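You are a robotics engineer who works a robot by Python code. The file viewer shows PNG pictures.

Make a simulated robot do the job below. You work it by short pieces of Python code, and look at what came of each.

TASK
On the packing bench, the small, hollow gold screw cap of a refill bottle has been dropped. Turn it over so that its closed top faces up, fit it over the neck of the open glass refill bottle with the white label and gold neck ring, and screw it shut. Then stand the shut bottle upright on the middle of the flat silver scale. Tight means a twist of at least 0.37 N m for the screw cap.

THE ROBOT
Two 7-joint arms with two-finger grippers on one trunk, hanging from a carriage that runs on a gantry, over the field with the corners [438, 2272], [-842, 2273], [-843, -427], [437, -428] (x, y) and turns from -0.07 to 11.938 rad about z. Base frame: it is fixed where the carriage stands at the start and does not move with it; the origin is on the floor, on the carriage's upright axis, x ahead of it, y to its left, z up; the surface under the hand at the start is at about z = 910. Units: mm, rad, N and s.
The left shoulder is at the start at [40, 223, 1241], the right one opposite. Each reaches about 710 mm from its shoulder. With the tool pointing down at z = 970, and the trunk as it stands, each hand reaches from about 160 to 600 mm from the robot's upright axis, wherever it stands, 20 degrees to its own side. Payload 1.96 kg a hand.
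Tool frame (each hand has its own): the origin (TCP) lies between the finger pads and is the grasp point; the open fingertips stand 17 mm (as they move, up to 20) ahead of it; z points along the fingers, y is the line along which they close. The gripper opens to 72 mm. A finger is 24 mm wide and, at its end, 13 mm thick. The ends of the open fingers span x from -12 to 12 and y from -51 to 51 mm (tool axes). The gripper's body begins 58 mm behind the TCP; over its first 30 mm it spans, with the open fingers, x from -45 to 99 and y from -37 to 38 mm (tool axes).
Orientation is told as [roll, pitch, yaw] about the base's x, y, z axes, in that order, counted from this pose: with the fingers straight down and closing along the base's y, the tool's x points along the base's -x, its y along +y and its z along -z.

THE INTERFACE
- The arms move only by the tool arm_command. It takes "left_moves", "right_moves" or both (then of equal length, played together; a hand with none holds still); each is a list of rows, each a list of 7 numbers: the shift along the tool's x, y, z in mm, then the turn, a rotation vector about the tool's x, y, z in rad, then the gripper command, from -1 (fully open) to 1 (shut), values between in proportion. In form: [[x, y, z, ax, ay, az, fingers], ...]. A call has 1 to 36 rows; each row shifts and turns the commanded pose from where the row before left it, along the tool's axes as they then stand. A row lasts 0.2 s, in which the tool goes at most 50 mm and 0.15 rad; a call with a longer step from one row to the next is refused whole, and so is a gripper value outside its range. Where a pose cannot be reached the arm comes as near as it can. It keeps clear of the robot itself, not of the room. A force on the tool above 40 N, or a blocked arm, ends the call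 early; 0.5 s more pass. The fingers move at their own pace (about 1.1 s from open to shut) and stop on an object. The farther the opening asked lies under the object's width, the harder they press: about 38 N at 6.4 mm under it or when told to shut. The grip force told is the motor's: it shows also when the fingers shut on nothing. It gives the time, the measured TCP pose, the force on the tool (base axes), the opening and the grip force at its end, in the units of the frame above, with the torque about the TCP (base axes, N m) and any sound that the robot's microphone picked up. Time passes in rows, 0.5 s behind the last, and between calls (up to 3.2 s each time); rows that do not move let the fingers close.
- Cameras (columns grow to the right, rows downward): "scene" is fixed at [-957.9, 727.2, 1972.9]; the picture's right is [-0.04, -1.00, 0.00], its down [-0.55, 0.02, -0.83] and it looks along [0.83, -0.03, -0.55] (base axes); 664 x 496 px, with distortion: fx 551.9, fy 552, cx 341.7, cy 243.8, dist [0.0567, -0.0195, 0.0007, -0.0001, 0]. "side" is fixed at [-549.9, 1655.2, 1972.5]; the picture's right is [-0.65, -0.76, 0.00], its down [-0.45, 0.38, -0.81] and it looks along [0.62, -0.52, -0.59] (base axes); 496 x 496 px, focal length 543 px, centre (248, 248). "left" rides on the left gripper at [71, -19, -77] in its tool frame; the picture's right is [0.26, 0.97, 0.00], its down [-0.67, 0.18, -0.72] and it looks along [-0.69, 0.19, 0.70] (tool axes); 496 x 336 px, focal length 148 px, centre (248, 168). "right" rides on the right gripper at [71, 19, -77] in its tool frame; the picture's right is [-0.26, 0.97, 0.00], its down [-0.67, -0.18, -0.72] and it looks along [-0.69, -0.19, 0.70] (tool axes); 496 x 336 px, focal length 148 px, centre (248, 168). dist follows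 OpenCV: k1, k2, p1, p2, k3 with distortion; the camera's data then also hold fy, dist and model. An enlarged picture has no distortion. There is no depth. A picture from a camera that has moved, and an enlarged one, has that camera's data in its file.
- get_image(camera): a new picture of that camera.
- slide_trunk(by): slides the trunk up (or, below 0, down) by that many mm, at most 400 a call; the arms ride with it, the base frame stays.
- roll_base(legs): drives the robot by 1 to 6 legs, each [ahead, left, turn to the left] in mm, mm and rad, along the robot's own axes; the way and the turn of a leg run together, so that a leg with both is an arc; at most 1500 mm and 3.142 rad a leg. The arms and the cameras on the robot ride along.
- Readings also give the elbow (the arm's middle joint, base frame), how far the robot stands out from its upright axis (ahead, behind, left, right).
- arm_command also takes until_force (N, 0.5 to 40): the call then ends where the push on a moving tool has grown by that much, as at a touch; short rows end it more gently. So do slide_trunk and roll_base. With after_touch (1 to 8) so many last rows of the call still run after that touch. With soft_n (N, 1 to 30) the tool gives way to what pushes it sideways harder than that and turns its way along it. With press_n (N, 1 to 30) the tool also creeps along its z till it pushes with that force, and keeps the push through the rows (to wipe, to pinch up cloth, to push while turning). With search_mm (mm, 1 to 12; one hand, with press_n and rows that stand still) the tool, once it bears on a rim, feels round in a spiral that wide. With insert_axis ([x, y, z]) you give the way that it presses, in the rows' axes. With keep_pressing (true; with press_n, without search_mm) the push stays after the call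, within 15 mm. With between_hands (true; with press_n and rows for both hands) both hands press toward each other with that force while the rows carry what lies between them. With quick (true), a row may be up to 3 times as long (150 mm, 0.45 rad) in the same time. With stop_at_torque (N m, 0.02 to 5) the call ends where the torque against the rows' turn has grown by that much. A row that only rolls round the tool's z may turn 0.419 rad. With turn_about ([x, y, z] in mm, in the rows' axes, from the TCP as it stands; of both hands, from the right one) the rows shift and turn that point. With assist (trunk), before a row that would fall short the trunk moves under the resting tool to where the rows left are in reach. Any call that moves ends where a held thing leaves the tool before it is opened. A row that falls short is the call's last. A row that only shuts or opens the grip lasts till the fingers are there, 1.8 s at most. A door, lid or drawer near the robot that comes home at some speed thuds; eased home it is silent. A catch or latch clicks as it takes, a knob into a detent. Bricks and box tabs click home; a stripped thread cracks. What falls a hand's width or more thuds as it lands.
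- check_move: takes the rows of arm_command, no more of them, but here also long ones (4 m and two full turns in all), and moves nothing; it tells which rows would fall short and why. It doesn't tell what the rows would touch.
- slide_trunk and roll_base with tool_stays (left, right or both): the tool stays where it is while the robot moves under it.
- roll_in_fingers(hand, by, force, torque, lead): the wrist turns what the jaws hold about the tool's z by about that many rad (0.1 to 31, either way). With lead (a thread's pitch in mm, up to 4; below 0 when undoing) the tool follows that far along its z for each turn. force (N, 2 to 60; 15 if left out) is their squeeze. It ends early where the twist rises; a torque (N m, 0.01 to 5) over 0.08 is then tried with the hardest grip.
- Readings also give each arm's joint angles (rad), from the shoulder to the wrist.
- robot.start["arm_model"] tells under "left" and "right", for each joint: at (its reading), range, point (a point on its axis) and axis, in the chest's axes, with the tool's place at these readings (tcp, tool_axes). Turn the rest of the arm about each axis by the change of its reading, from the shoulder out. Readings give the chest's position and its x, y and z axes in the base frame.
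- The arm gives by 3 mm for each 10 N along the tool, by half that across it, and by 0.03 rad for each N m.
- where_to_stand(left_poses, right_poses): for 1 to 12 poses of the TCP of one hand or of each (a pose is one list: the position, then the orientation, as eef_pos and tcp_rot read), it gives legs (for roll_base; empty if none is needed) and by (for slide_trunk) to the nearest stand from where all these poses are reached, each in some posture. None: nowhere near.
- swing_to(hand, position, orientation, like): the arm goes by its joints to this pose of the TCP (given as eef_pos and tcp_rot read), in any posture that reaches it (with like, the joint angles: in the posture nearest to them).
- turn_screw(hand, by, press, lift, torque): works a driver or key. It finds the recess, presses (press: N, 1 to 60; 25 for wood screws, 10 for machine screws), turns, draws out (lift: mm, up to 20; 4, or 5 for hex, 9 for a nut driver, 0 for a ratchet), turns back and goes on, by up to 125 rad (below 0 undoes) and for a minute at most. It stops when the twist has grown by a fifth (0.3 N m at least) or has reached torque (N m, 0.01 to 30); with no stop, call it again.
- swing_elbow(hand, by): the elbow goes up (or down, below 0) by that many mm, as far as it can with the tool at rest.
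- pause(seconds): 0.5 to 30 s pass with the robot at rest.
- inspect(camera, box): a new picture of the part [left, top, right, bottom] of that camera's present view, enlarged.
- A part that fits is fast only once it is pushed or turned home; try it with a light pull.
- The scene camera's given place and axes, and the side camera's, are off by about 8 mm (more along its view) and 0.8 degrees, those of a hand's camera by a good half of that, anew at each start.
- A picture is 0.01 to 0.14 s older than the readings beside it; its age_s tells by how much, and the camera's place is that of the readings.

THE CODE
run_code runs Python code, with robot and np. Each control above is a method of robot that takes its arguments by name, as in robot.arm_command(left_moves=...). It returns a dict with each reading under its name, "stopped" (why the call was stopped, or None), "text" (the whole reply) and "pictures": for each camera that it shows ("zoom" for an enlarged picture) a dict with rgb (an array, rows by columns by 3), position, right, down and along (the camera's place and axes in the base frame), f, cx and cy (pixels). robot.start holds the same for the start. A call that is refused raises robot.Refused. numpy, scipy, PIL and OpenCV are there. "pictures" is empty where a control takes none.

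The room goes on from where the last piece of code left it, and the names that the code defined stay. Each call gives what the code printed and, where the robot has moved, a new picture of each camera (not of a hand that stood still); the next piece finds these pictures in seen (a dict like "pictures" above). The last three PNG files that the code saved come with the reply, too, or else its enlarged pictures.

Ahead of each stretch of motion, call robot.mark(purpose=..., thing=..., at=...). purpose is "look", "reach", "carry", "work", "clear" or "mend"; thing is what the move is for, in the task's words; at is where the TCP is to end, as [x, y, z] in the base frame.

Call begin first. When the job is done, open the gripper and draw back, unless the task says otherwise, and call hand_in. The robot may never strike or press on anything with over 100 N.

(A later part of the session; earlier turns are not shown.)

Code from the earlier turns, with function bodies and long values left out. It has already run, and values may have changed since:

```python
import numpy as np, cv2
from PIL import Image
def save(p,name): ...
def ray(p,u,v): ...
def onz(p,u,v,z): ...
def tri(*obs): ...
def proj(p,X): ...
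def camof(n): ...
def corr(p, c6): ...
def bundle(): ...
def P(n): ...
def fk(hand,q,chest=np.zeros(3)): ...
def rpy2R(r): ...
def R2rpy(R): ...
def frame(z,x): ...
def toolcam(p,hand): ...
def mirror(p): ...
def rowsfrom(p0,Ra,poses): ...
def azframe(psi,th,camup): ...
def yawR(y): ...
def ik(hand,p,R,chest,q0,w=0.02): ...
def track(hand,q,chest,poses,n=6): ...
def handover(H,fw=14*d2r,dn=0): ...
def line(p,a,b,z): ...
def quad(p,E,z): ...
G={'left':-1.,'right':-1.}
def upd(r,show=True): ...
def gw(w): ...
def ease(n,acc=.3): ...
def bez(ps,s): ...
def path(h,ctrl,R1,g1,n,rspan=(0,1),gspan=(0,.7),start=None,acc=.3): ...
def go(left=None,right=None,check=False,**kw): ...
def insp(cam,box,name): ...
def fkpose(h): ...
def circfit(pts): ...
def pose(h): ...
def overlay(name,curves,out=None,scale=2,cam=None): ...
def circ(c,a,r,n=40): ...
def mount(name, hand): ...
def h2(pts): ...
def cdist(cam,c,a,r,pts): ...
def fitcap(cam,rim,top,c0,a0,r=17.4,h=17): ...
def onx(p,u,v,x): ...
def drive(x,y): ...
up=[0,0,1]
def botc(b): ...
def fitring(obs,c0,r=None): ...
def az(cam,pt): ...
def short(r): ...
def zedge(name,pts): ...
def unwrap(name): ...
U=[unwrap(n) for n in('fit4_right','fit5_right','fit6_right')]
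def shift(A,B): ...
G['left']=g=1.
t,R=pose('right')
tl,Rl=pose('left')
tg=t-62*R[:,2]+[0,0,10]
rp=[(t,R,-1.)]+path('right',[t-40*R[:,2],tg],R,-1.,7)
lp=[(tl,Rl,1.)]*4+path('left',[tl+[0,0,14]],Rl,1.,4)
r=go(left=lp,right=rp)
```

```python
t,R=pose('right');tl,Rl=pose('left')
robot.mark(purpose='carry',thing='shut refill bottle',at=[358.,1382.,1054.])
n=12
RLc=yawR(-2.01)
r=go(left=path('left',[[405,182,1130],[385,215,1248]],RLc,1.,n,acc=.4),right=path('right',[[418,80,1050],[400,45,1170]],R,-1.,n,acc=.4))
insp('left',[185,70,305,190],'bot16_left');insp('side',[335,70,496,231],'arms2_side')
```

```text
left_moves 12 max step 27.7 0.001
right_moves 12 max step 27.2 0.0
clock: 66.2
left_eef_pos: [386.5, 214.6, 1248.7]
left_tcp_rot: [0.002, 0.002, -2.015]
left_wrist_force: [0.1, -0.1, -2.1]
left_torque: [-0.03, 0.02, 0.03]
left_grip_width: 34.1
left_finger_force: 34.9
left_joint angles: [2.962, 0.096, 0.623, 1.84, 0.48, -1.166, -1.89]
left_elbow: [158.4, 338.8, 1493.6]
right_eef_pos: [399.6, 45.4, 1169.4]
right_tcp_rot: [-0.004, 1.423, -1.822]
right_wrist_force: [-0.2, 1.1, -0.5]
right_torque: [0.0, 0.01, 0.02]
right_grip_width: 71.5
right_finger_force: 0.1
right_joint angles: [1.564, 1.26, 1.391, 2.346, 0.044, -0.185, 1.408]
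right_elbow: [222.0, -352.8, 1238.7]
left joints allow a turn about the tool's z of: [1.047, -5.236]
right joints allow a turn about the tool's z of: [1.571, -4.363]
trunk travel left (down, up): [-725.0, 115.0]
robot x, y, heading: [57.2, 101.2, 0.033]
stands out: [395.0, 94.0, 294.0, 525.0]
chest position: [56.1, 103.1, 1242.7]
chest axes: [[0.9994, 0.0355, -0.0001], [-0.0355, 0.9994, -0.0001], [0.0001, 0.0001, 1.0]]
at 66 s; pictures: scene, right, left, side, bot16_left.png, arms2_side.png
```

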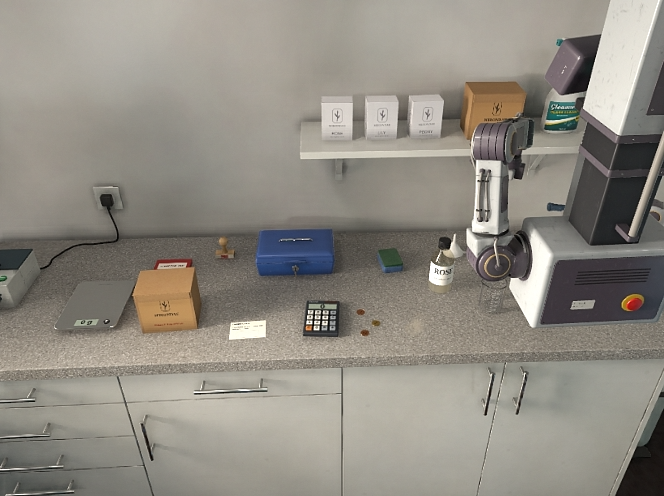

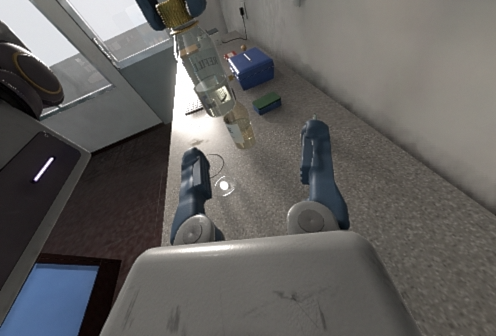

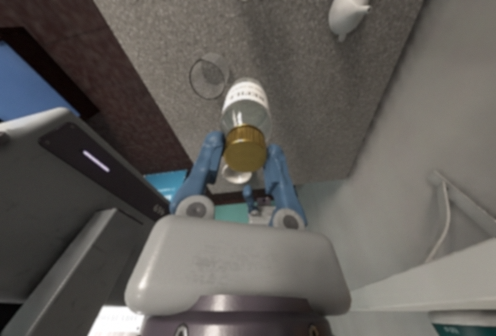

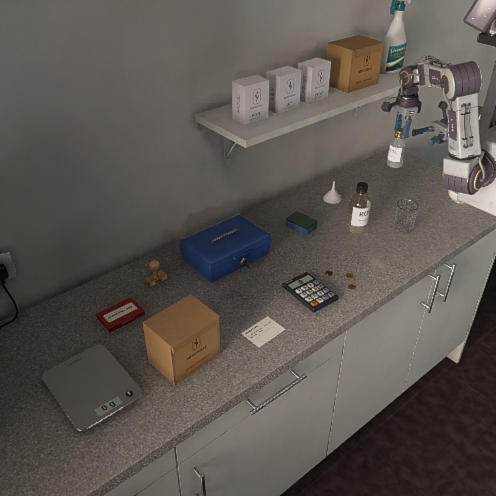

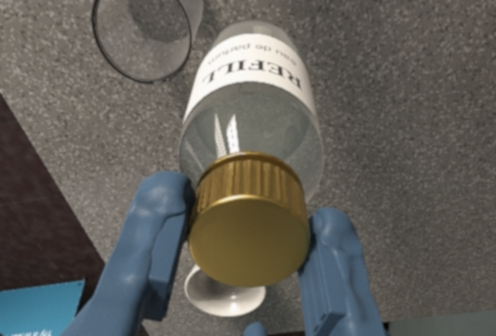

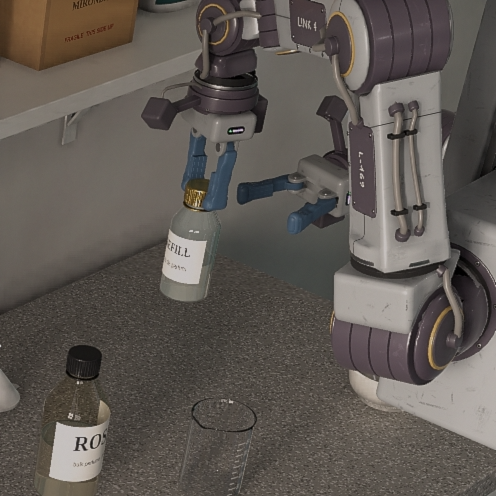

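```python
SC=np.array([358.,1382.5])
robot.mark(purpose='carry',thing='shut refill bottle',at=[358.,1382.5,1054.])
r=drive(22,1215)
if not r['stopped']:
    tl,Rl=pose('left')
    RLc=yawR(R2rpy(Rl)[2])
    r=go(left=path('left',[[*SC,1180],[*SC,1072]],RLc,1.,11,acc=.4))
insp('left',[130,0,380,190],'sc1_left');insp('side',[20,290,180,450],'sc1_side');insp('scene',[30,220,170,350],'sc1_scene')
```

```text
clock: 96.3
left_eef_pos: [345.6, 1305.1, 1248.6]
left_tcp_rot: [0.003, 0.002, -2.008]
left_wrist_force: [0.2, 0.4, -1.5]
left_torque: [-0.02, -0.01, -0.01]
left_grip_width: 34.1
left_finger_force: 35.3
left_joint angles: [2.962, 0.096, 0.623, 1.841, 0.48, -1.164, -1.887]
left_elbow: [116.9, 1428.0, 1498.0]
right_eef_pos: [362.2, 1135.4, 1170.4]
right_tcp_rot: [-0.003, 1.423, -1.819]
right_wrist_force: [0.2, 0.6, 0.3]
right_torque: [0.03, 0.01, -0.02]
right_grip_width: 71.5
right_finger_force: 0.1
right_joint angles: [1.564, 1.26, 1.389, 2.347, 0.042, -0.185, 1.407]
right_elbow: [182.2, 737.1, 1237.8]
trunk travel left (down, up): [-726.0, 114.0]
robot x, y, heading: [19.6, 1190.8, 0.041]
stands out: [395.0, 94.0, 294.0, 525.0]
chest position: [18.1, 1192.5, 1242.6]
chest axes: [[0.9993, 0.0373, -0.0001], [-0.0373, 0.9993, -0.0002], [0.0001, 0.0002, 1.0]]
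left_moves 11 max step 27.0 0.0
clock: 99.0
left_eef_pos: [359.5, 1384.0, 1072.4]
left_tcp_rot: [0.003, 0.002, -2.008]
left_wrist_force: [0.1, 0.8, -2.1]
left_torque: [0.01, -0.01, 0.01]
left_grip_width: 34.1
left_finger_force: 34.9
left_joint angles: [2.608, 0.19, 0.374, 2.108, 0.403, -0.538, -2.021]
left_elbow: [202.4, 1461.7, 1451.2]
right_eef_pos: [362.2, 1135.5, 1170.4]
right_tcp_rot: [-0.003, 1.423, -1.819]
right_wrist_force: [-0.1, -0.4, -0.1]
right_torque: [-0.01, -0.01, 0.01]
right_grip_width: 71.5
right_finger_force: 0.0
right_joint angles: [1.562, 1.258, 1.389, 2.346, 0.04, -0.185, 1.405]
right_elbow: [182.2, 737.1, 1237.8]
left joints allow a turn about the tool's z of: [1.047, -5.236]
trunk travel left (down, up): [-726.0, 114.0]
robot x, y, heading: [19.6, 1190.8, 0.041]
stands out: [395.0, 94.0, 322.0, 525.0]
chest position: [18.4, 1193.7, 1242.5]
chest axes: [[0.9993, 0.0373, 0.0], [-0.0373, 0.9993, -0.0001], [0.0, 0.0001, 1.0]]
at 99 s; pictures: scene, right, left, side, sc1_left.png, sc1_side.png, sc1_scene.png
```

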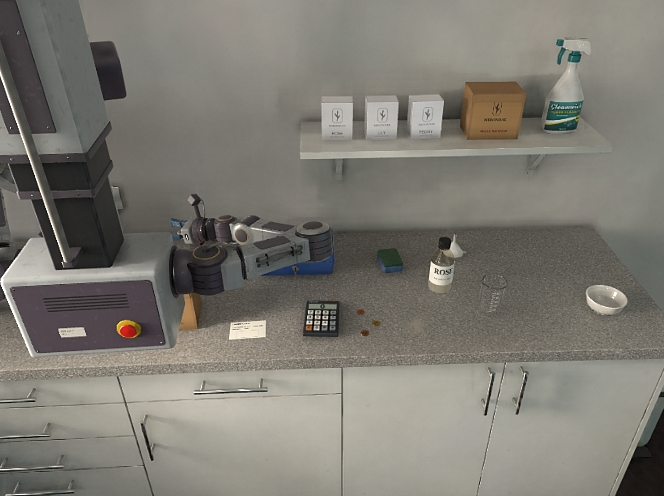

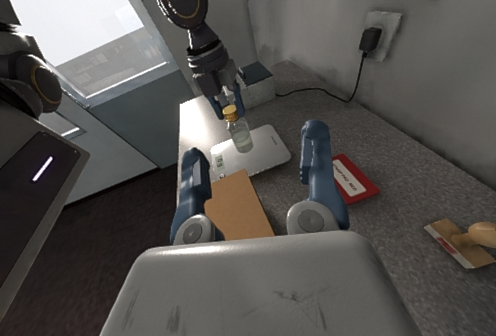

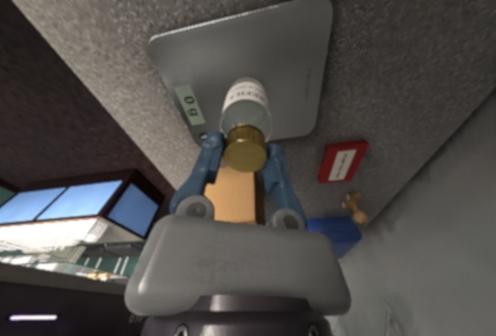

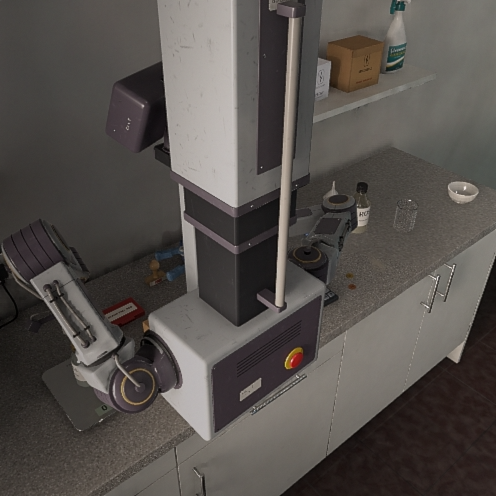

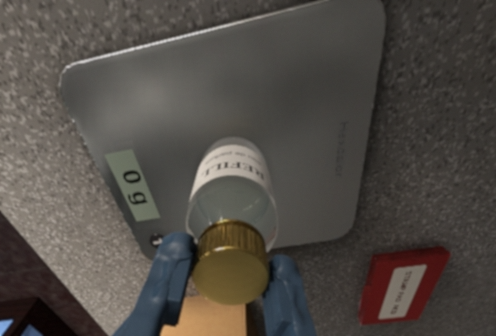

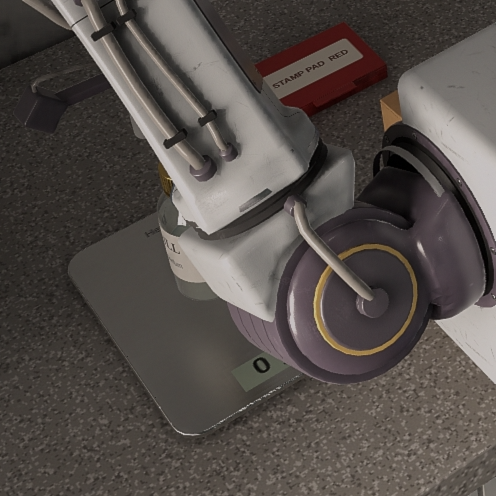

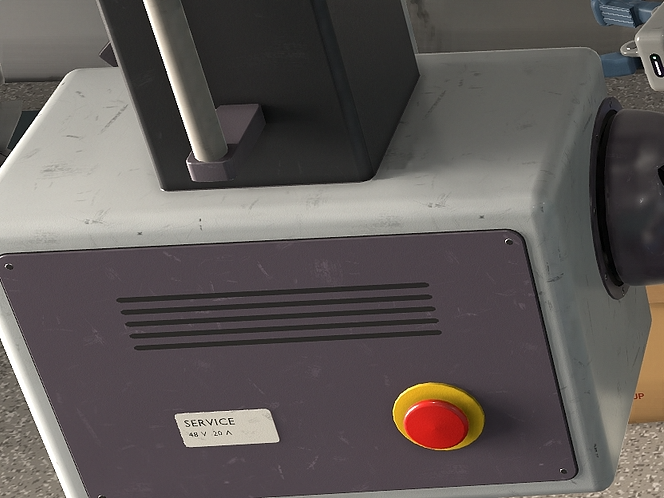

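```python
cl=mount('sc1_left','left')
print(quad(cl,[((85,62),(320,2)),((384,40),(356,212)),((335,240),(280,248)),((138,240),(64,103))],926))
insp('right',[195,95,305,190],'sc1_right')
tl,Rl=pose('left')
box=[[x,y,926] for x in(248,469) for y in range(1297,1468,8)]+[[x,y,926] for y in(1297,1467) for x in range(248,470,8)]
overlay('sc1_right',[(box,(255,0,0)),(circ(tl-[0,0,128],up,26),(0,255,0))],cam=mount('sc1_right','right'))
```

```text
(array([[ 467., 1464.],
       [ 467., 1294.],
       [ 252., 1294.],
       [ 248., 1464.]]), array([ 358.507, 1378.961]))
at 99 s; pictures: sc1_right.png
```

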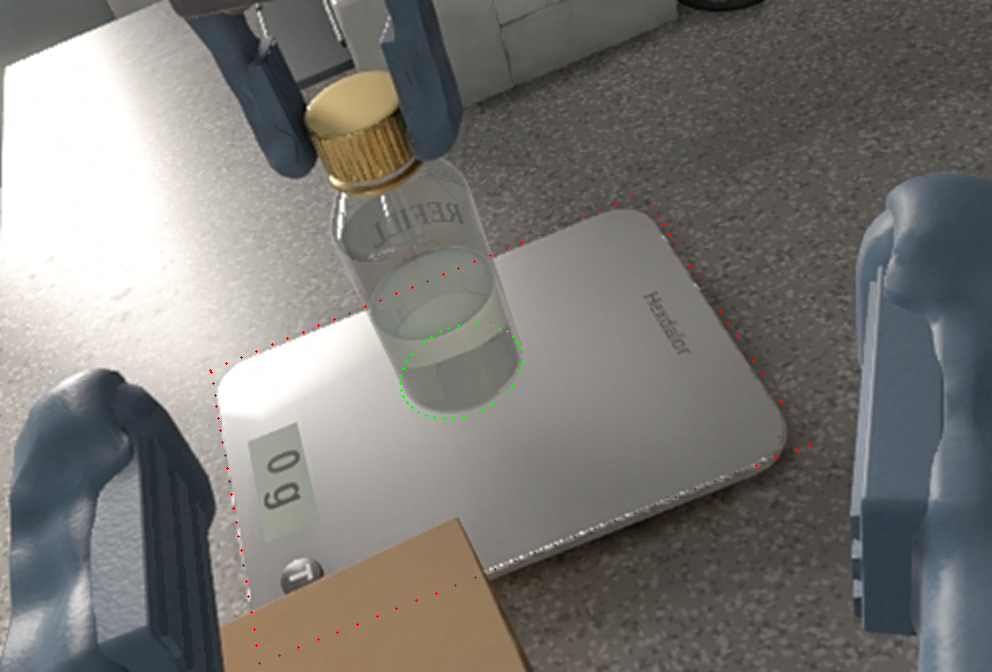

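```python
tl,Rl=pose('left');RLc=yawR(R2rpy(Rl)[2]);SC=np.array([358.5,1379.5])
robot.mark(purpose='carry',thing='shut refill bottle',at=[358.5,1379.5,1054.])
lp=[(np.r_[(tl[:2]+SC)/2,tl[2]-4],RLc,1.)]+[(np.r_[SC,tl[2]-d],RLc,1.) for d in(8,11.5,14,16,17.5,19,20.5,22,23.5,25,26.5,28)]
r=go(left=lp,until_force=3.5)
insp('right',[195,95,305,190],'sc2_right');overlay('sc2_right',[])
```

```text
left_moves 13 max step 4.6 0.003
clock: 100.8
left_eef_pos: [359.2, 1379.0, 1057.1]
left_tcp_rot: [-0.006, -0.001, -2.009]
left_wrist_force: [0.4, 0.7, -1.5]
left_torque: [-0.05, 0.0, 0.03]
left_grip_width: 34.1
left_finger_force: 34.9
left_joint angles: [2.555, 0.171, 0.379, 2.103, 0.393, -0.499, -2.002]
left_elbow: [212.4, 1459.2, 1445.6]
right_eef_pos: [362.2, 1135.5, 1170.3]
right_tcp_rot: [-0.005, 1.423, -1.819]
right_wrist_force: [0.0, -0.6, -0.3]
right_torque: [0.0, -0.01, -0.01]
right_grip_width: 71.5
right_finger_force: 0.1
right_joint angles: [1.562, 1.258, 1.389, 2.346, 0.04, -0.185, 1.405]
right_elbow: [182.2, 737.1, 1237.8]
left joints allow a turn about the tool's z of: [1.047, -5.236]
trunk travel left (down, up): [-726.0, 114.0]
robot x, y, heading: [19.6, 1190.8, 0.041]
stands out: [395.0, 94.0, 316.0, 525.0]
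chest position: [18.4, 1193.8, 1242.4]
chest axes: [[0.9993, 0.0373, -0.0001], [-0.0373, 0.9993, 0.0], [0.0001, 0.0, 1.0]]
stopped in row 7 (left hand): the force on the tool changed by as much as was asked; the commanded pose now lies on the row's line, as far along as the tool got
at 101 s; pictures: scene, left, side, sc2_right.png
```

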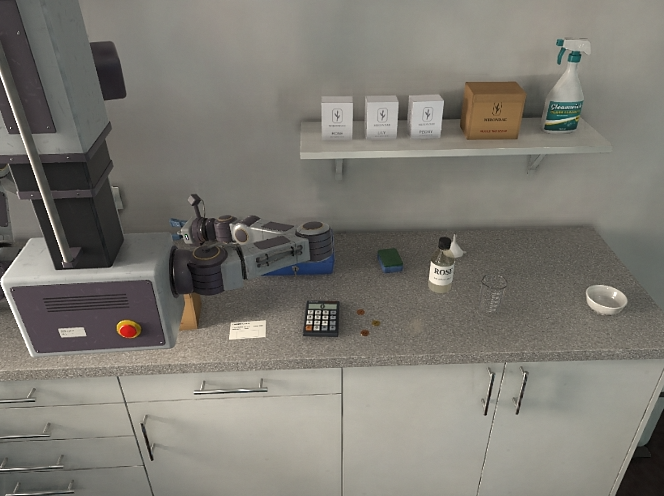

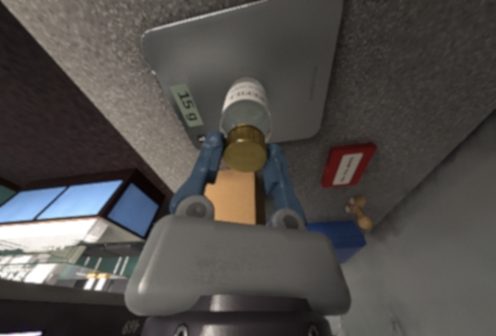

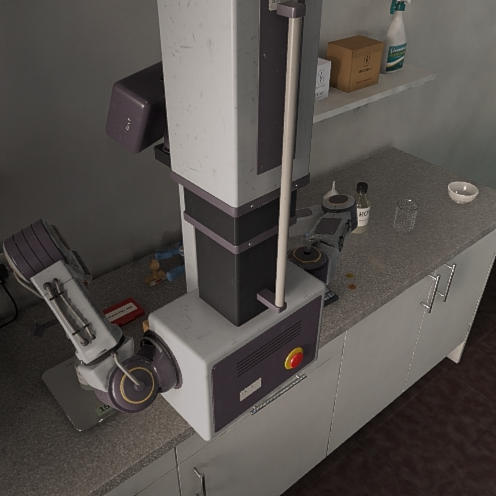

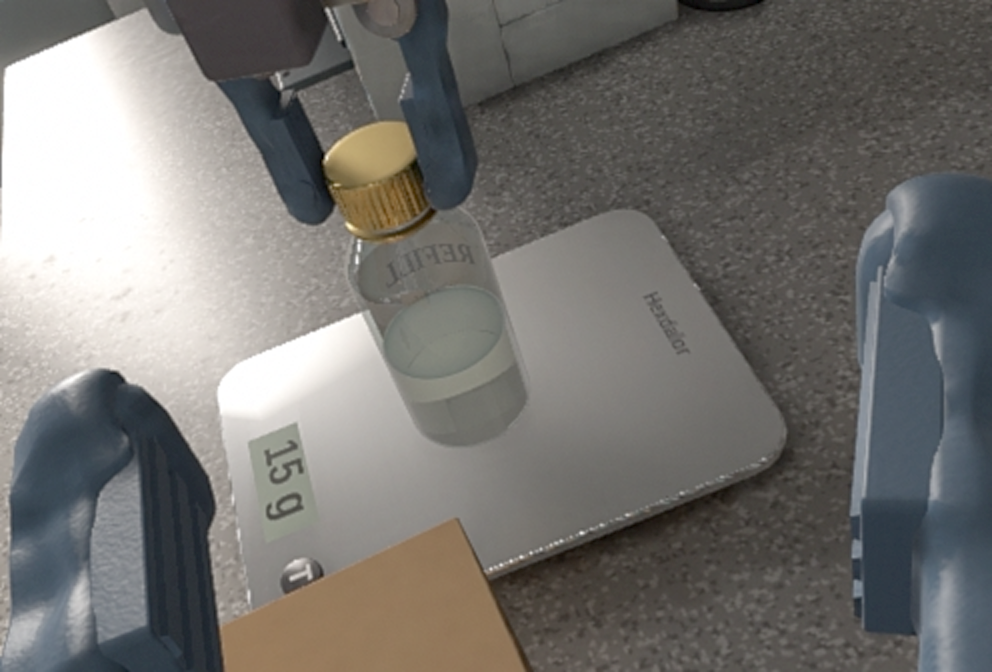

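```python
tl,Rl=pose('left');b=tl-[0,0,.7];tg=b+[0,15,120]
robot.mark(purpose='clear',thing='shut refill bottle',at=[float(v) for v in tg])
G['left']=-1.
lp=[(b,Rl,1.),(b,Rl,gw(52))]+path('left',[b+[0,0,60],tg],Rl,-1.,8,start=(b,Rl))
r=go(left=lp)
insp('right',[195,95,305,190],'sc3_right')
overlay('sc3_right',[(circ([358.5,1380,928],up,26),(0,255,0)),(circ([358.5,1380,1054],up,17.4),(255,0,0))],cam=mount('sc3_right','right'))
insp('side',[20,290,180,450],'sc3_side');insp('scene',[400,205,645,335],'end_scene')
```

```text
left_moves 10 max step 20.3 0.0
clock: 103.7
left_eef_pos: [357.0, 1394.4, 1177.9]
left_tcp_rot: [-0.007, -0.003, -2.009]
left_wrist_force: [0.3, 0.1, 0.8]
left_torque: [-0.02, 0.0, 0.01]
left_grip_width: 71.6
left_finger_force: 0.2
left_joint angles: [2.897, 0.202, 0.356, 2.028, 0.443, -0.904, -2.094]
left_elbow: [138.5, 1461.2, 1486.9]
right_eef_pos: [362.3, 1135.6, 1170.4]
right_tcp_rot: [-0.003, 1.425, -1.82]
right_wrist_force: [0.5, -0.3, 0.4]
right_torque: [0.0, -0.01, -0.02]
right_grip_width: 71.5
right_finger_force: 0.0
right_joint angles: [1.562, 1.258, 1.389, 2.346, 0.04, -0.185, 1.405]
right_elbow: [182.2, 737.1, 1237.8]
left joints allow a turn about the tool's z of: [1.047, -5.411]
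trunk travel left (down, up): [-726.0, 114.0]
robot x, y, heading: [19.6, 1190.8, 0.041]
stands out: [398.0, 94.0, 325.0, 525.0]
chest position: [18.5, 1193.8, 1242.5]
chest axes: [[0.9993, 0.0373, 0.0], [-0.0373, 0.9993, 0.0], [0.0, 0.0, 1.0]]
at 104 s; pictures: scene, left, side, sc3_right.png, sc3_side.png, end_scene.png
```

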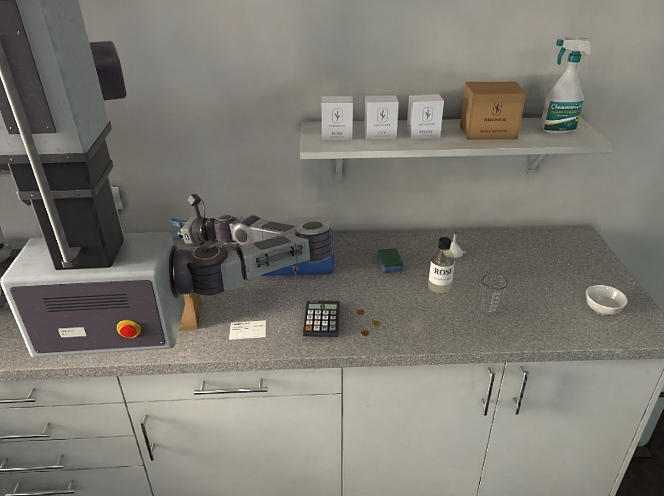

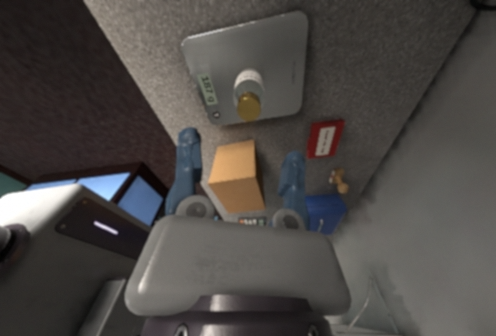

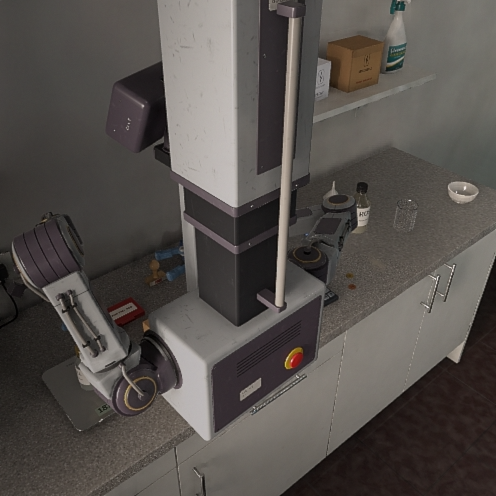

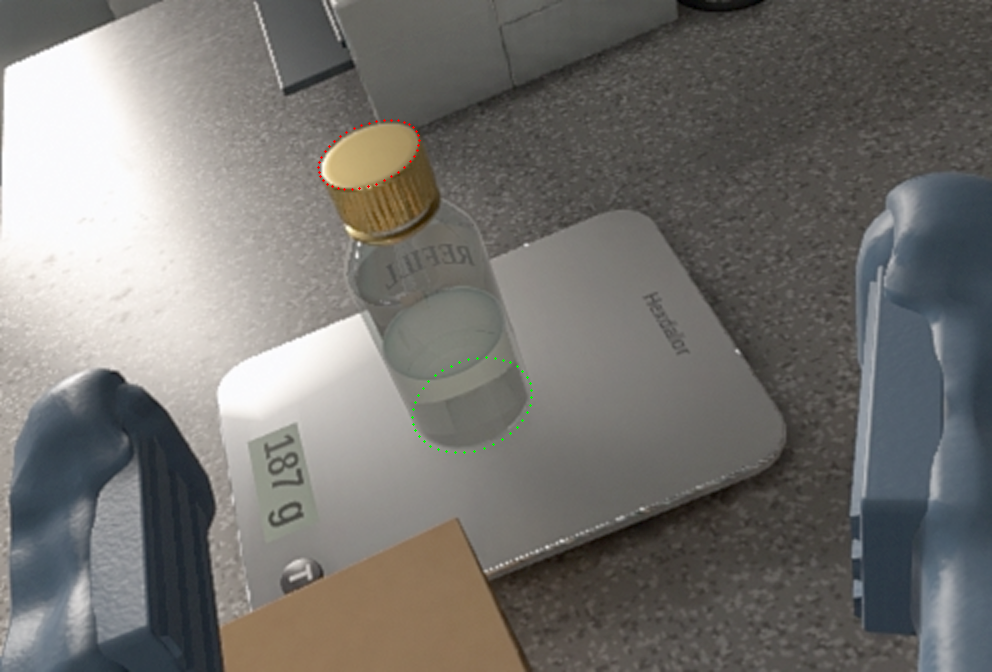

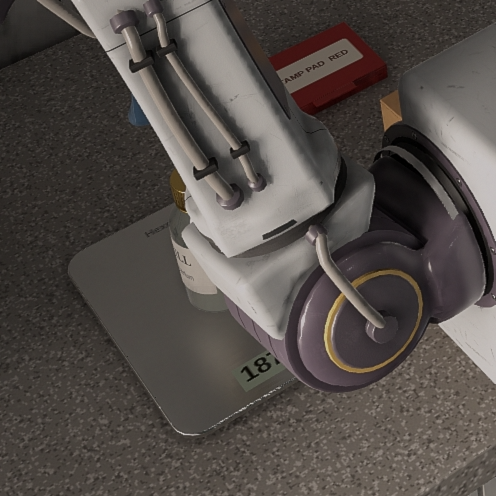

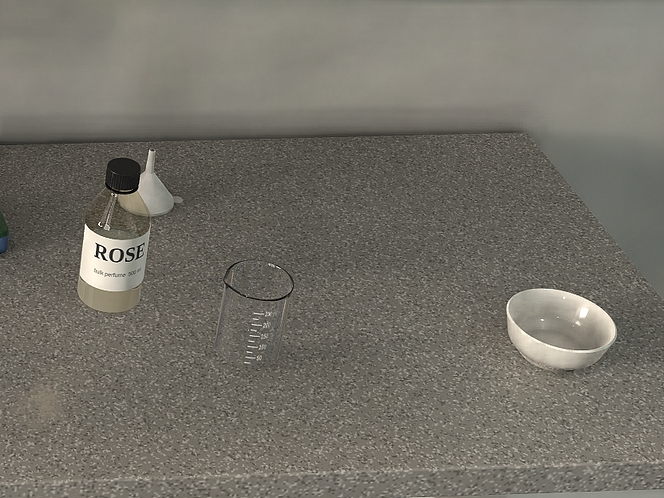

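Request:
hand_in()

```text
Handed in.
```

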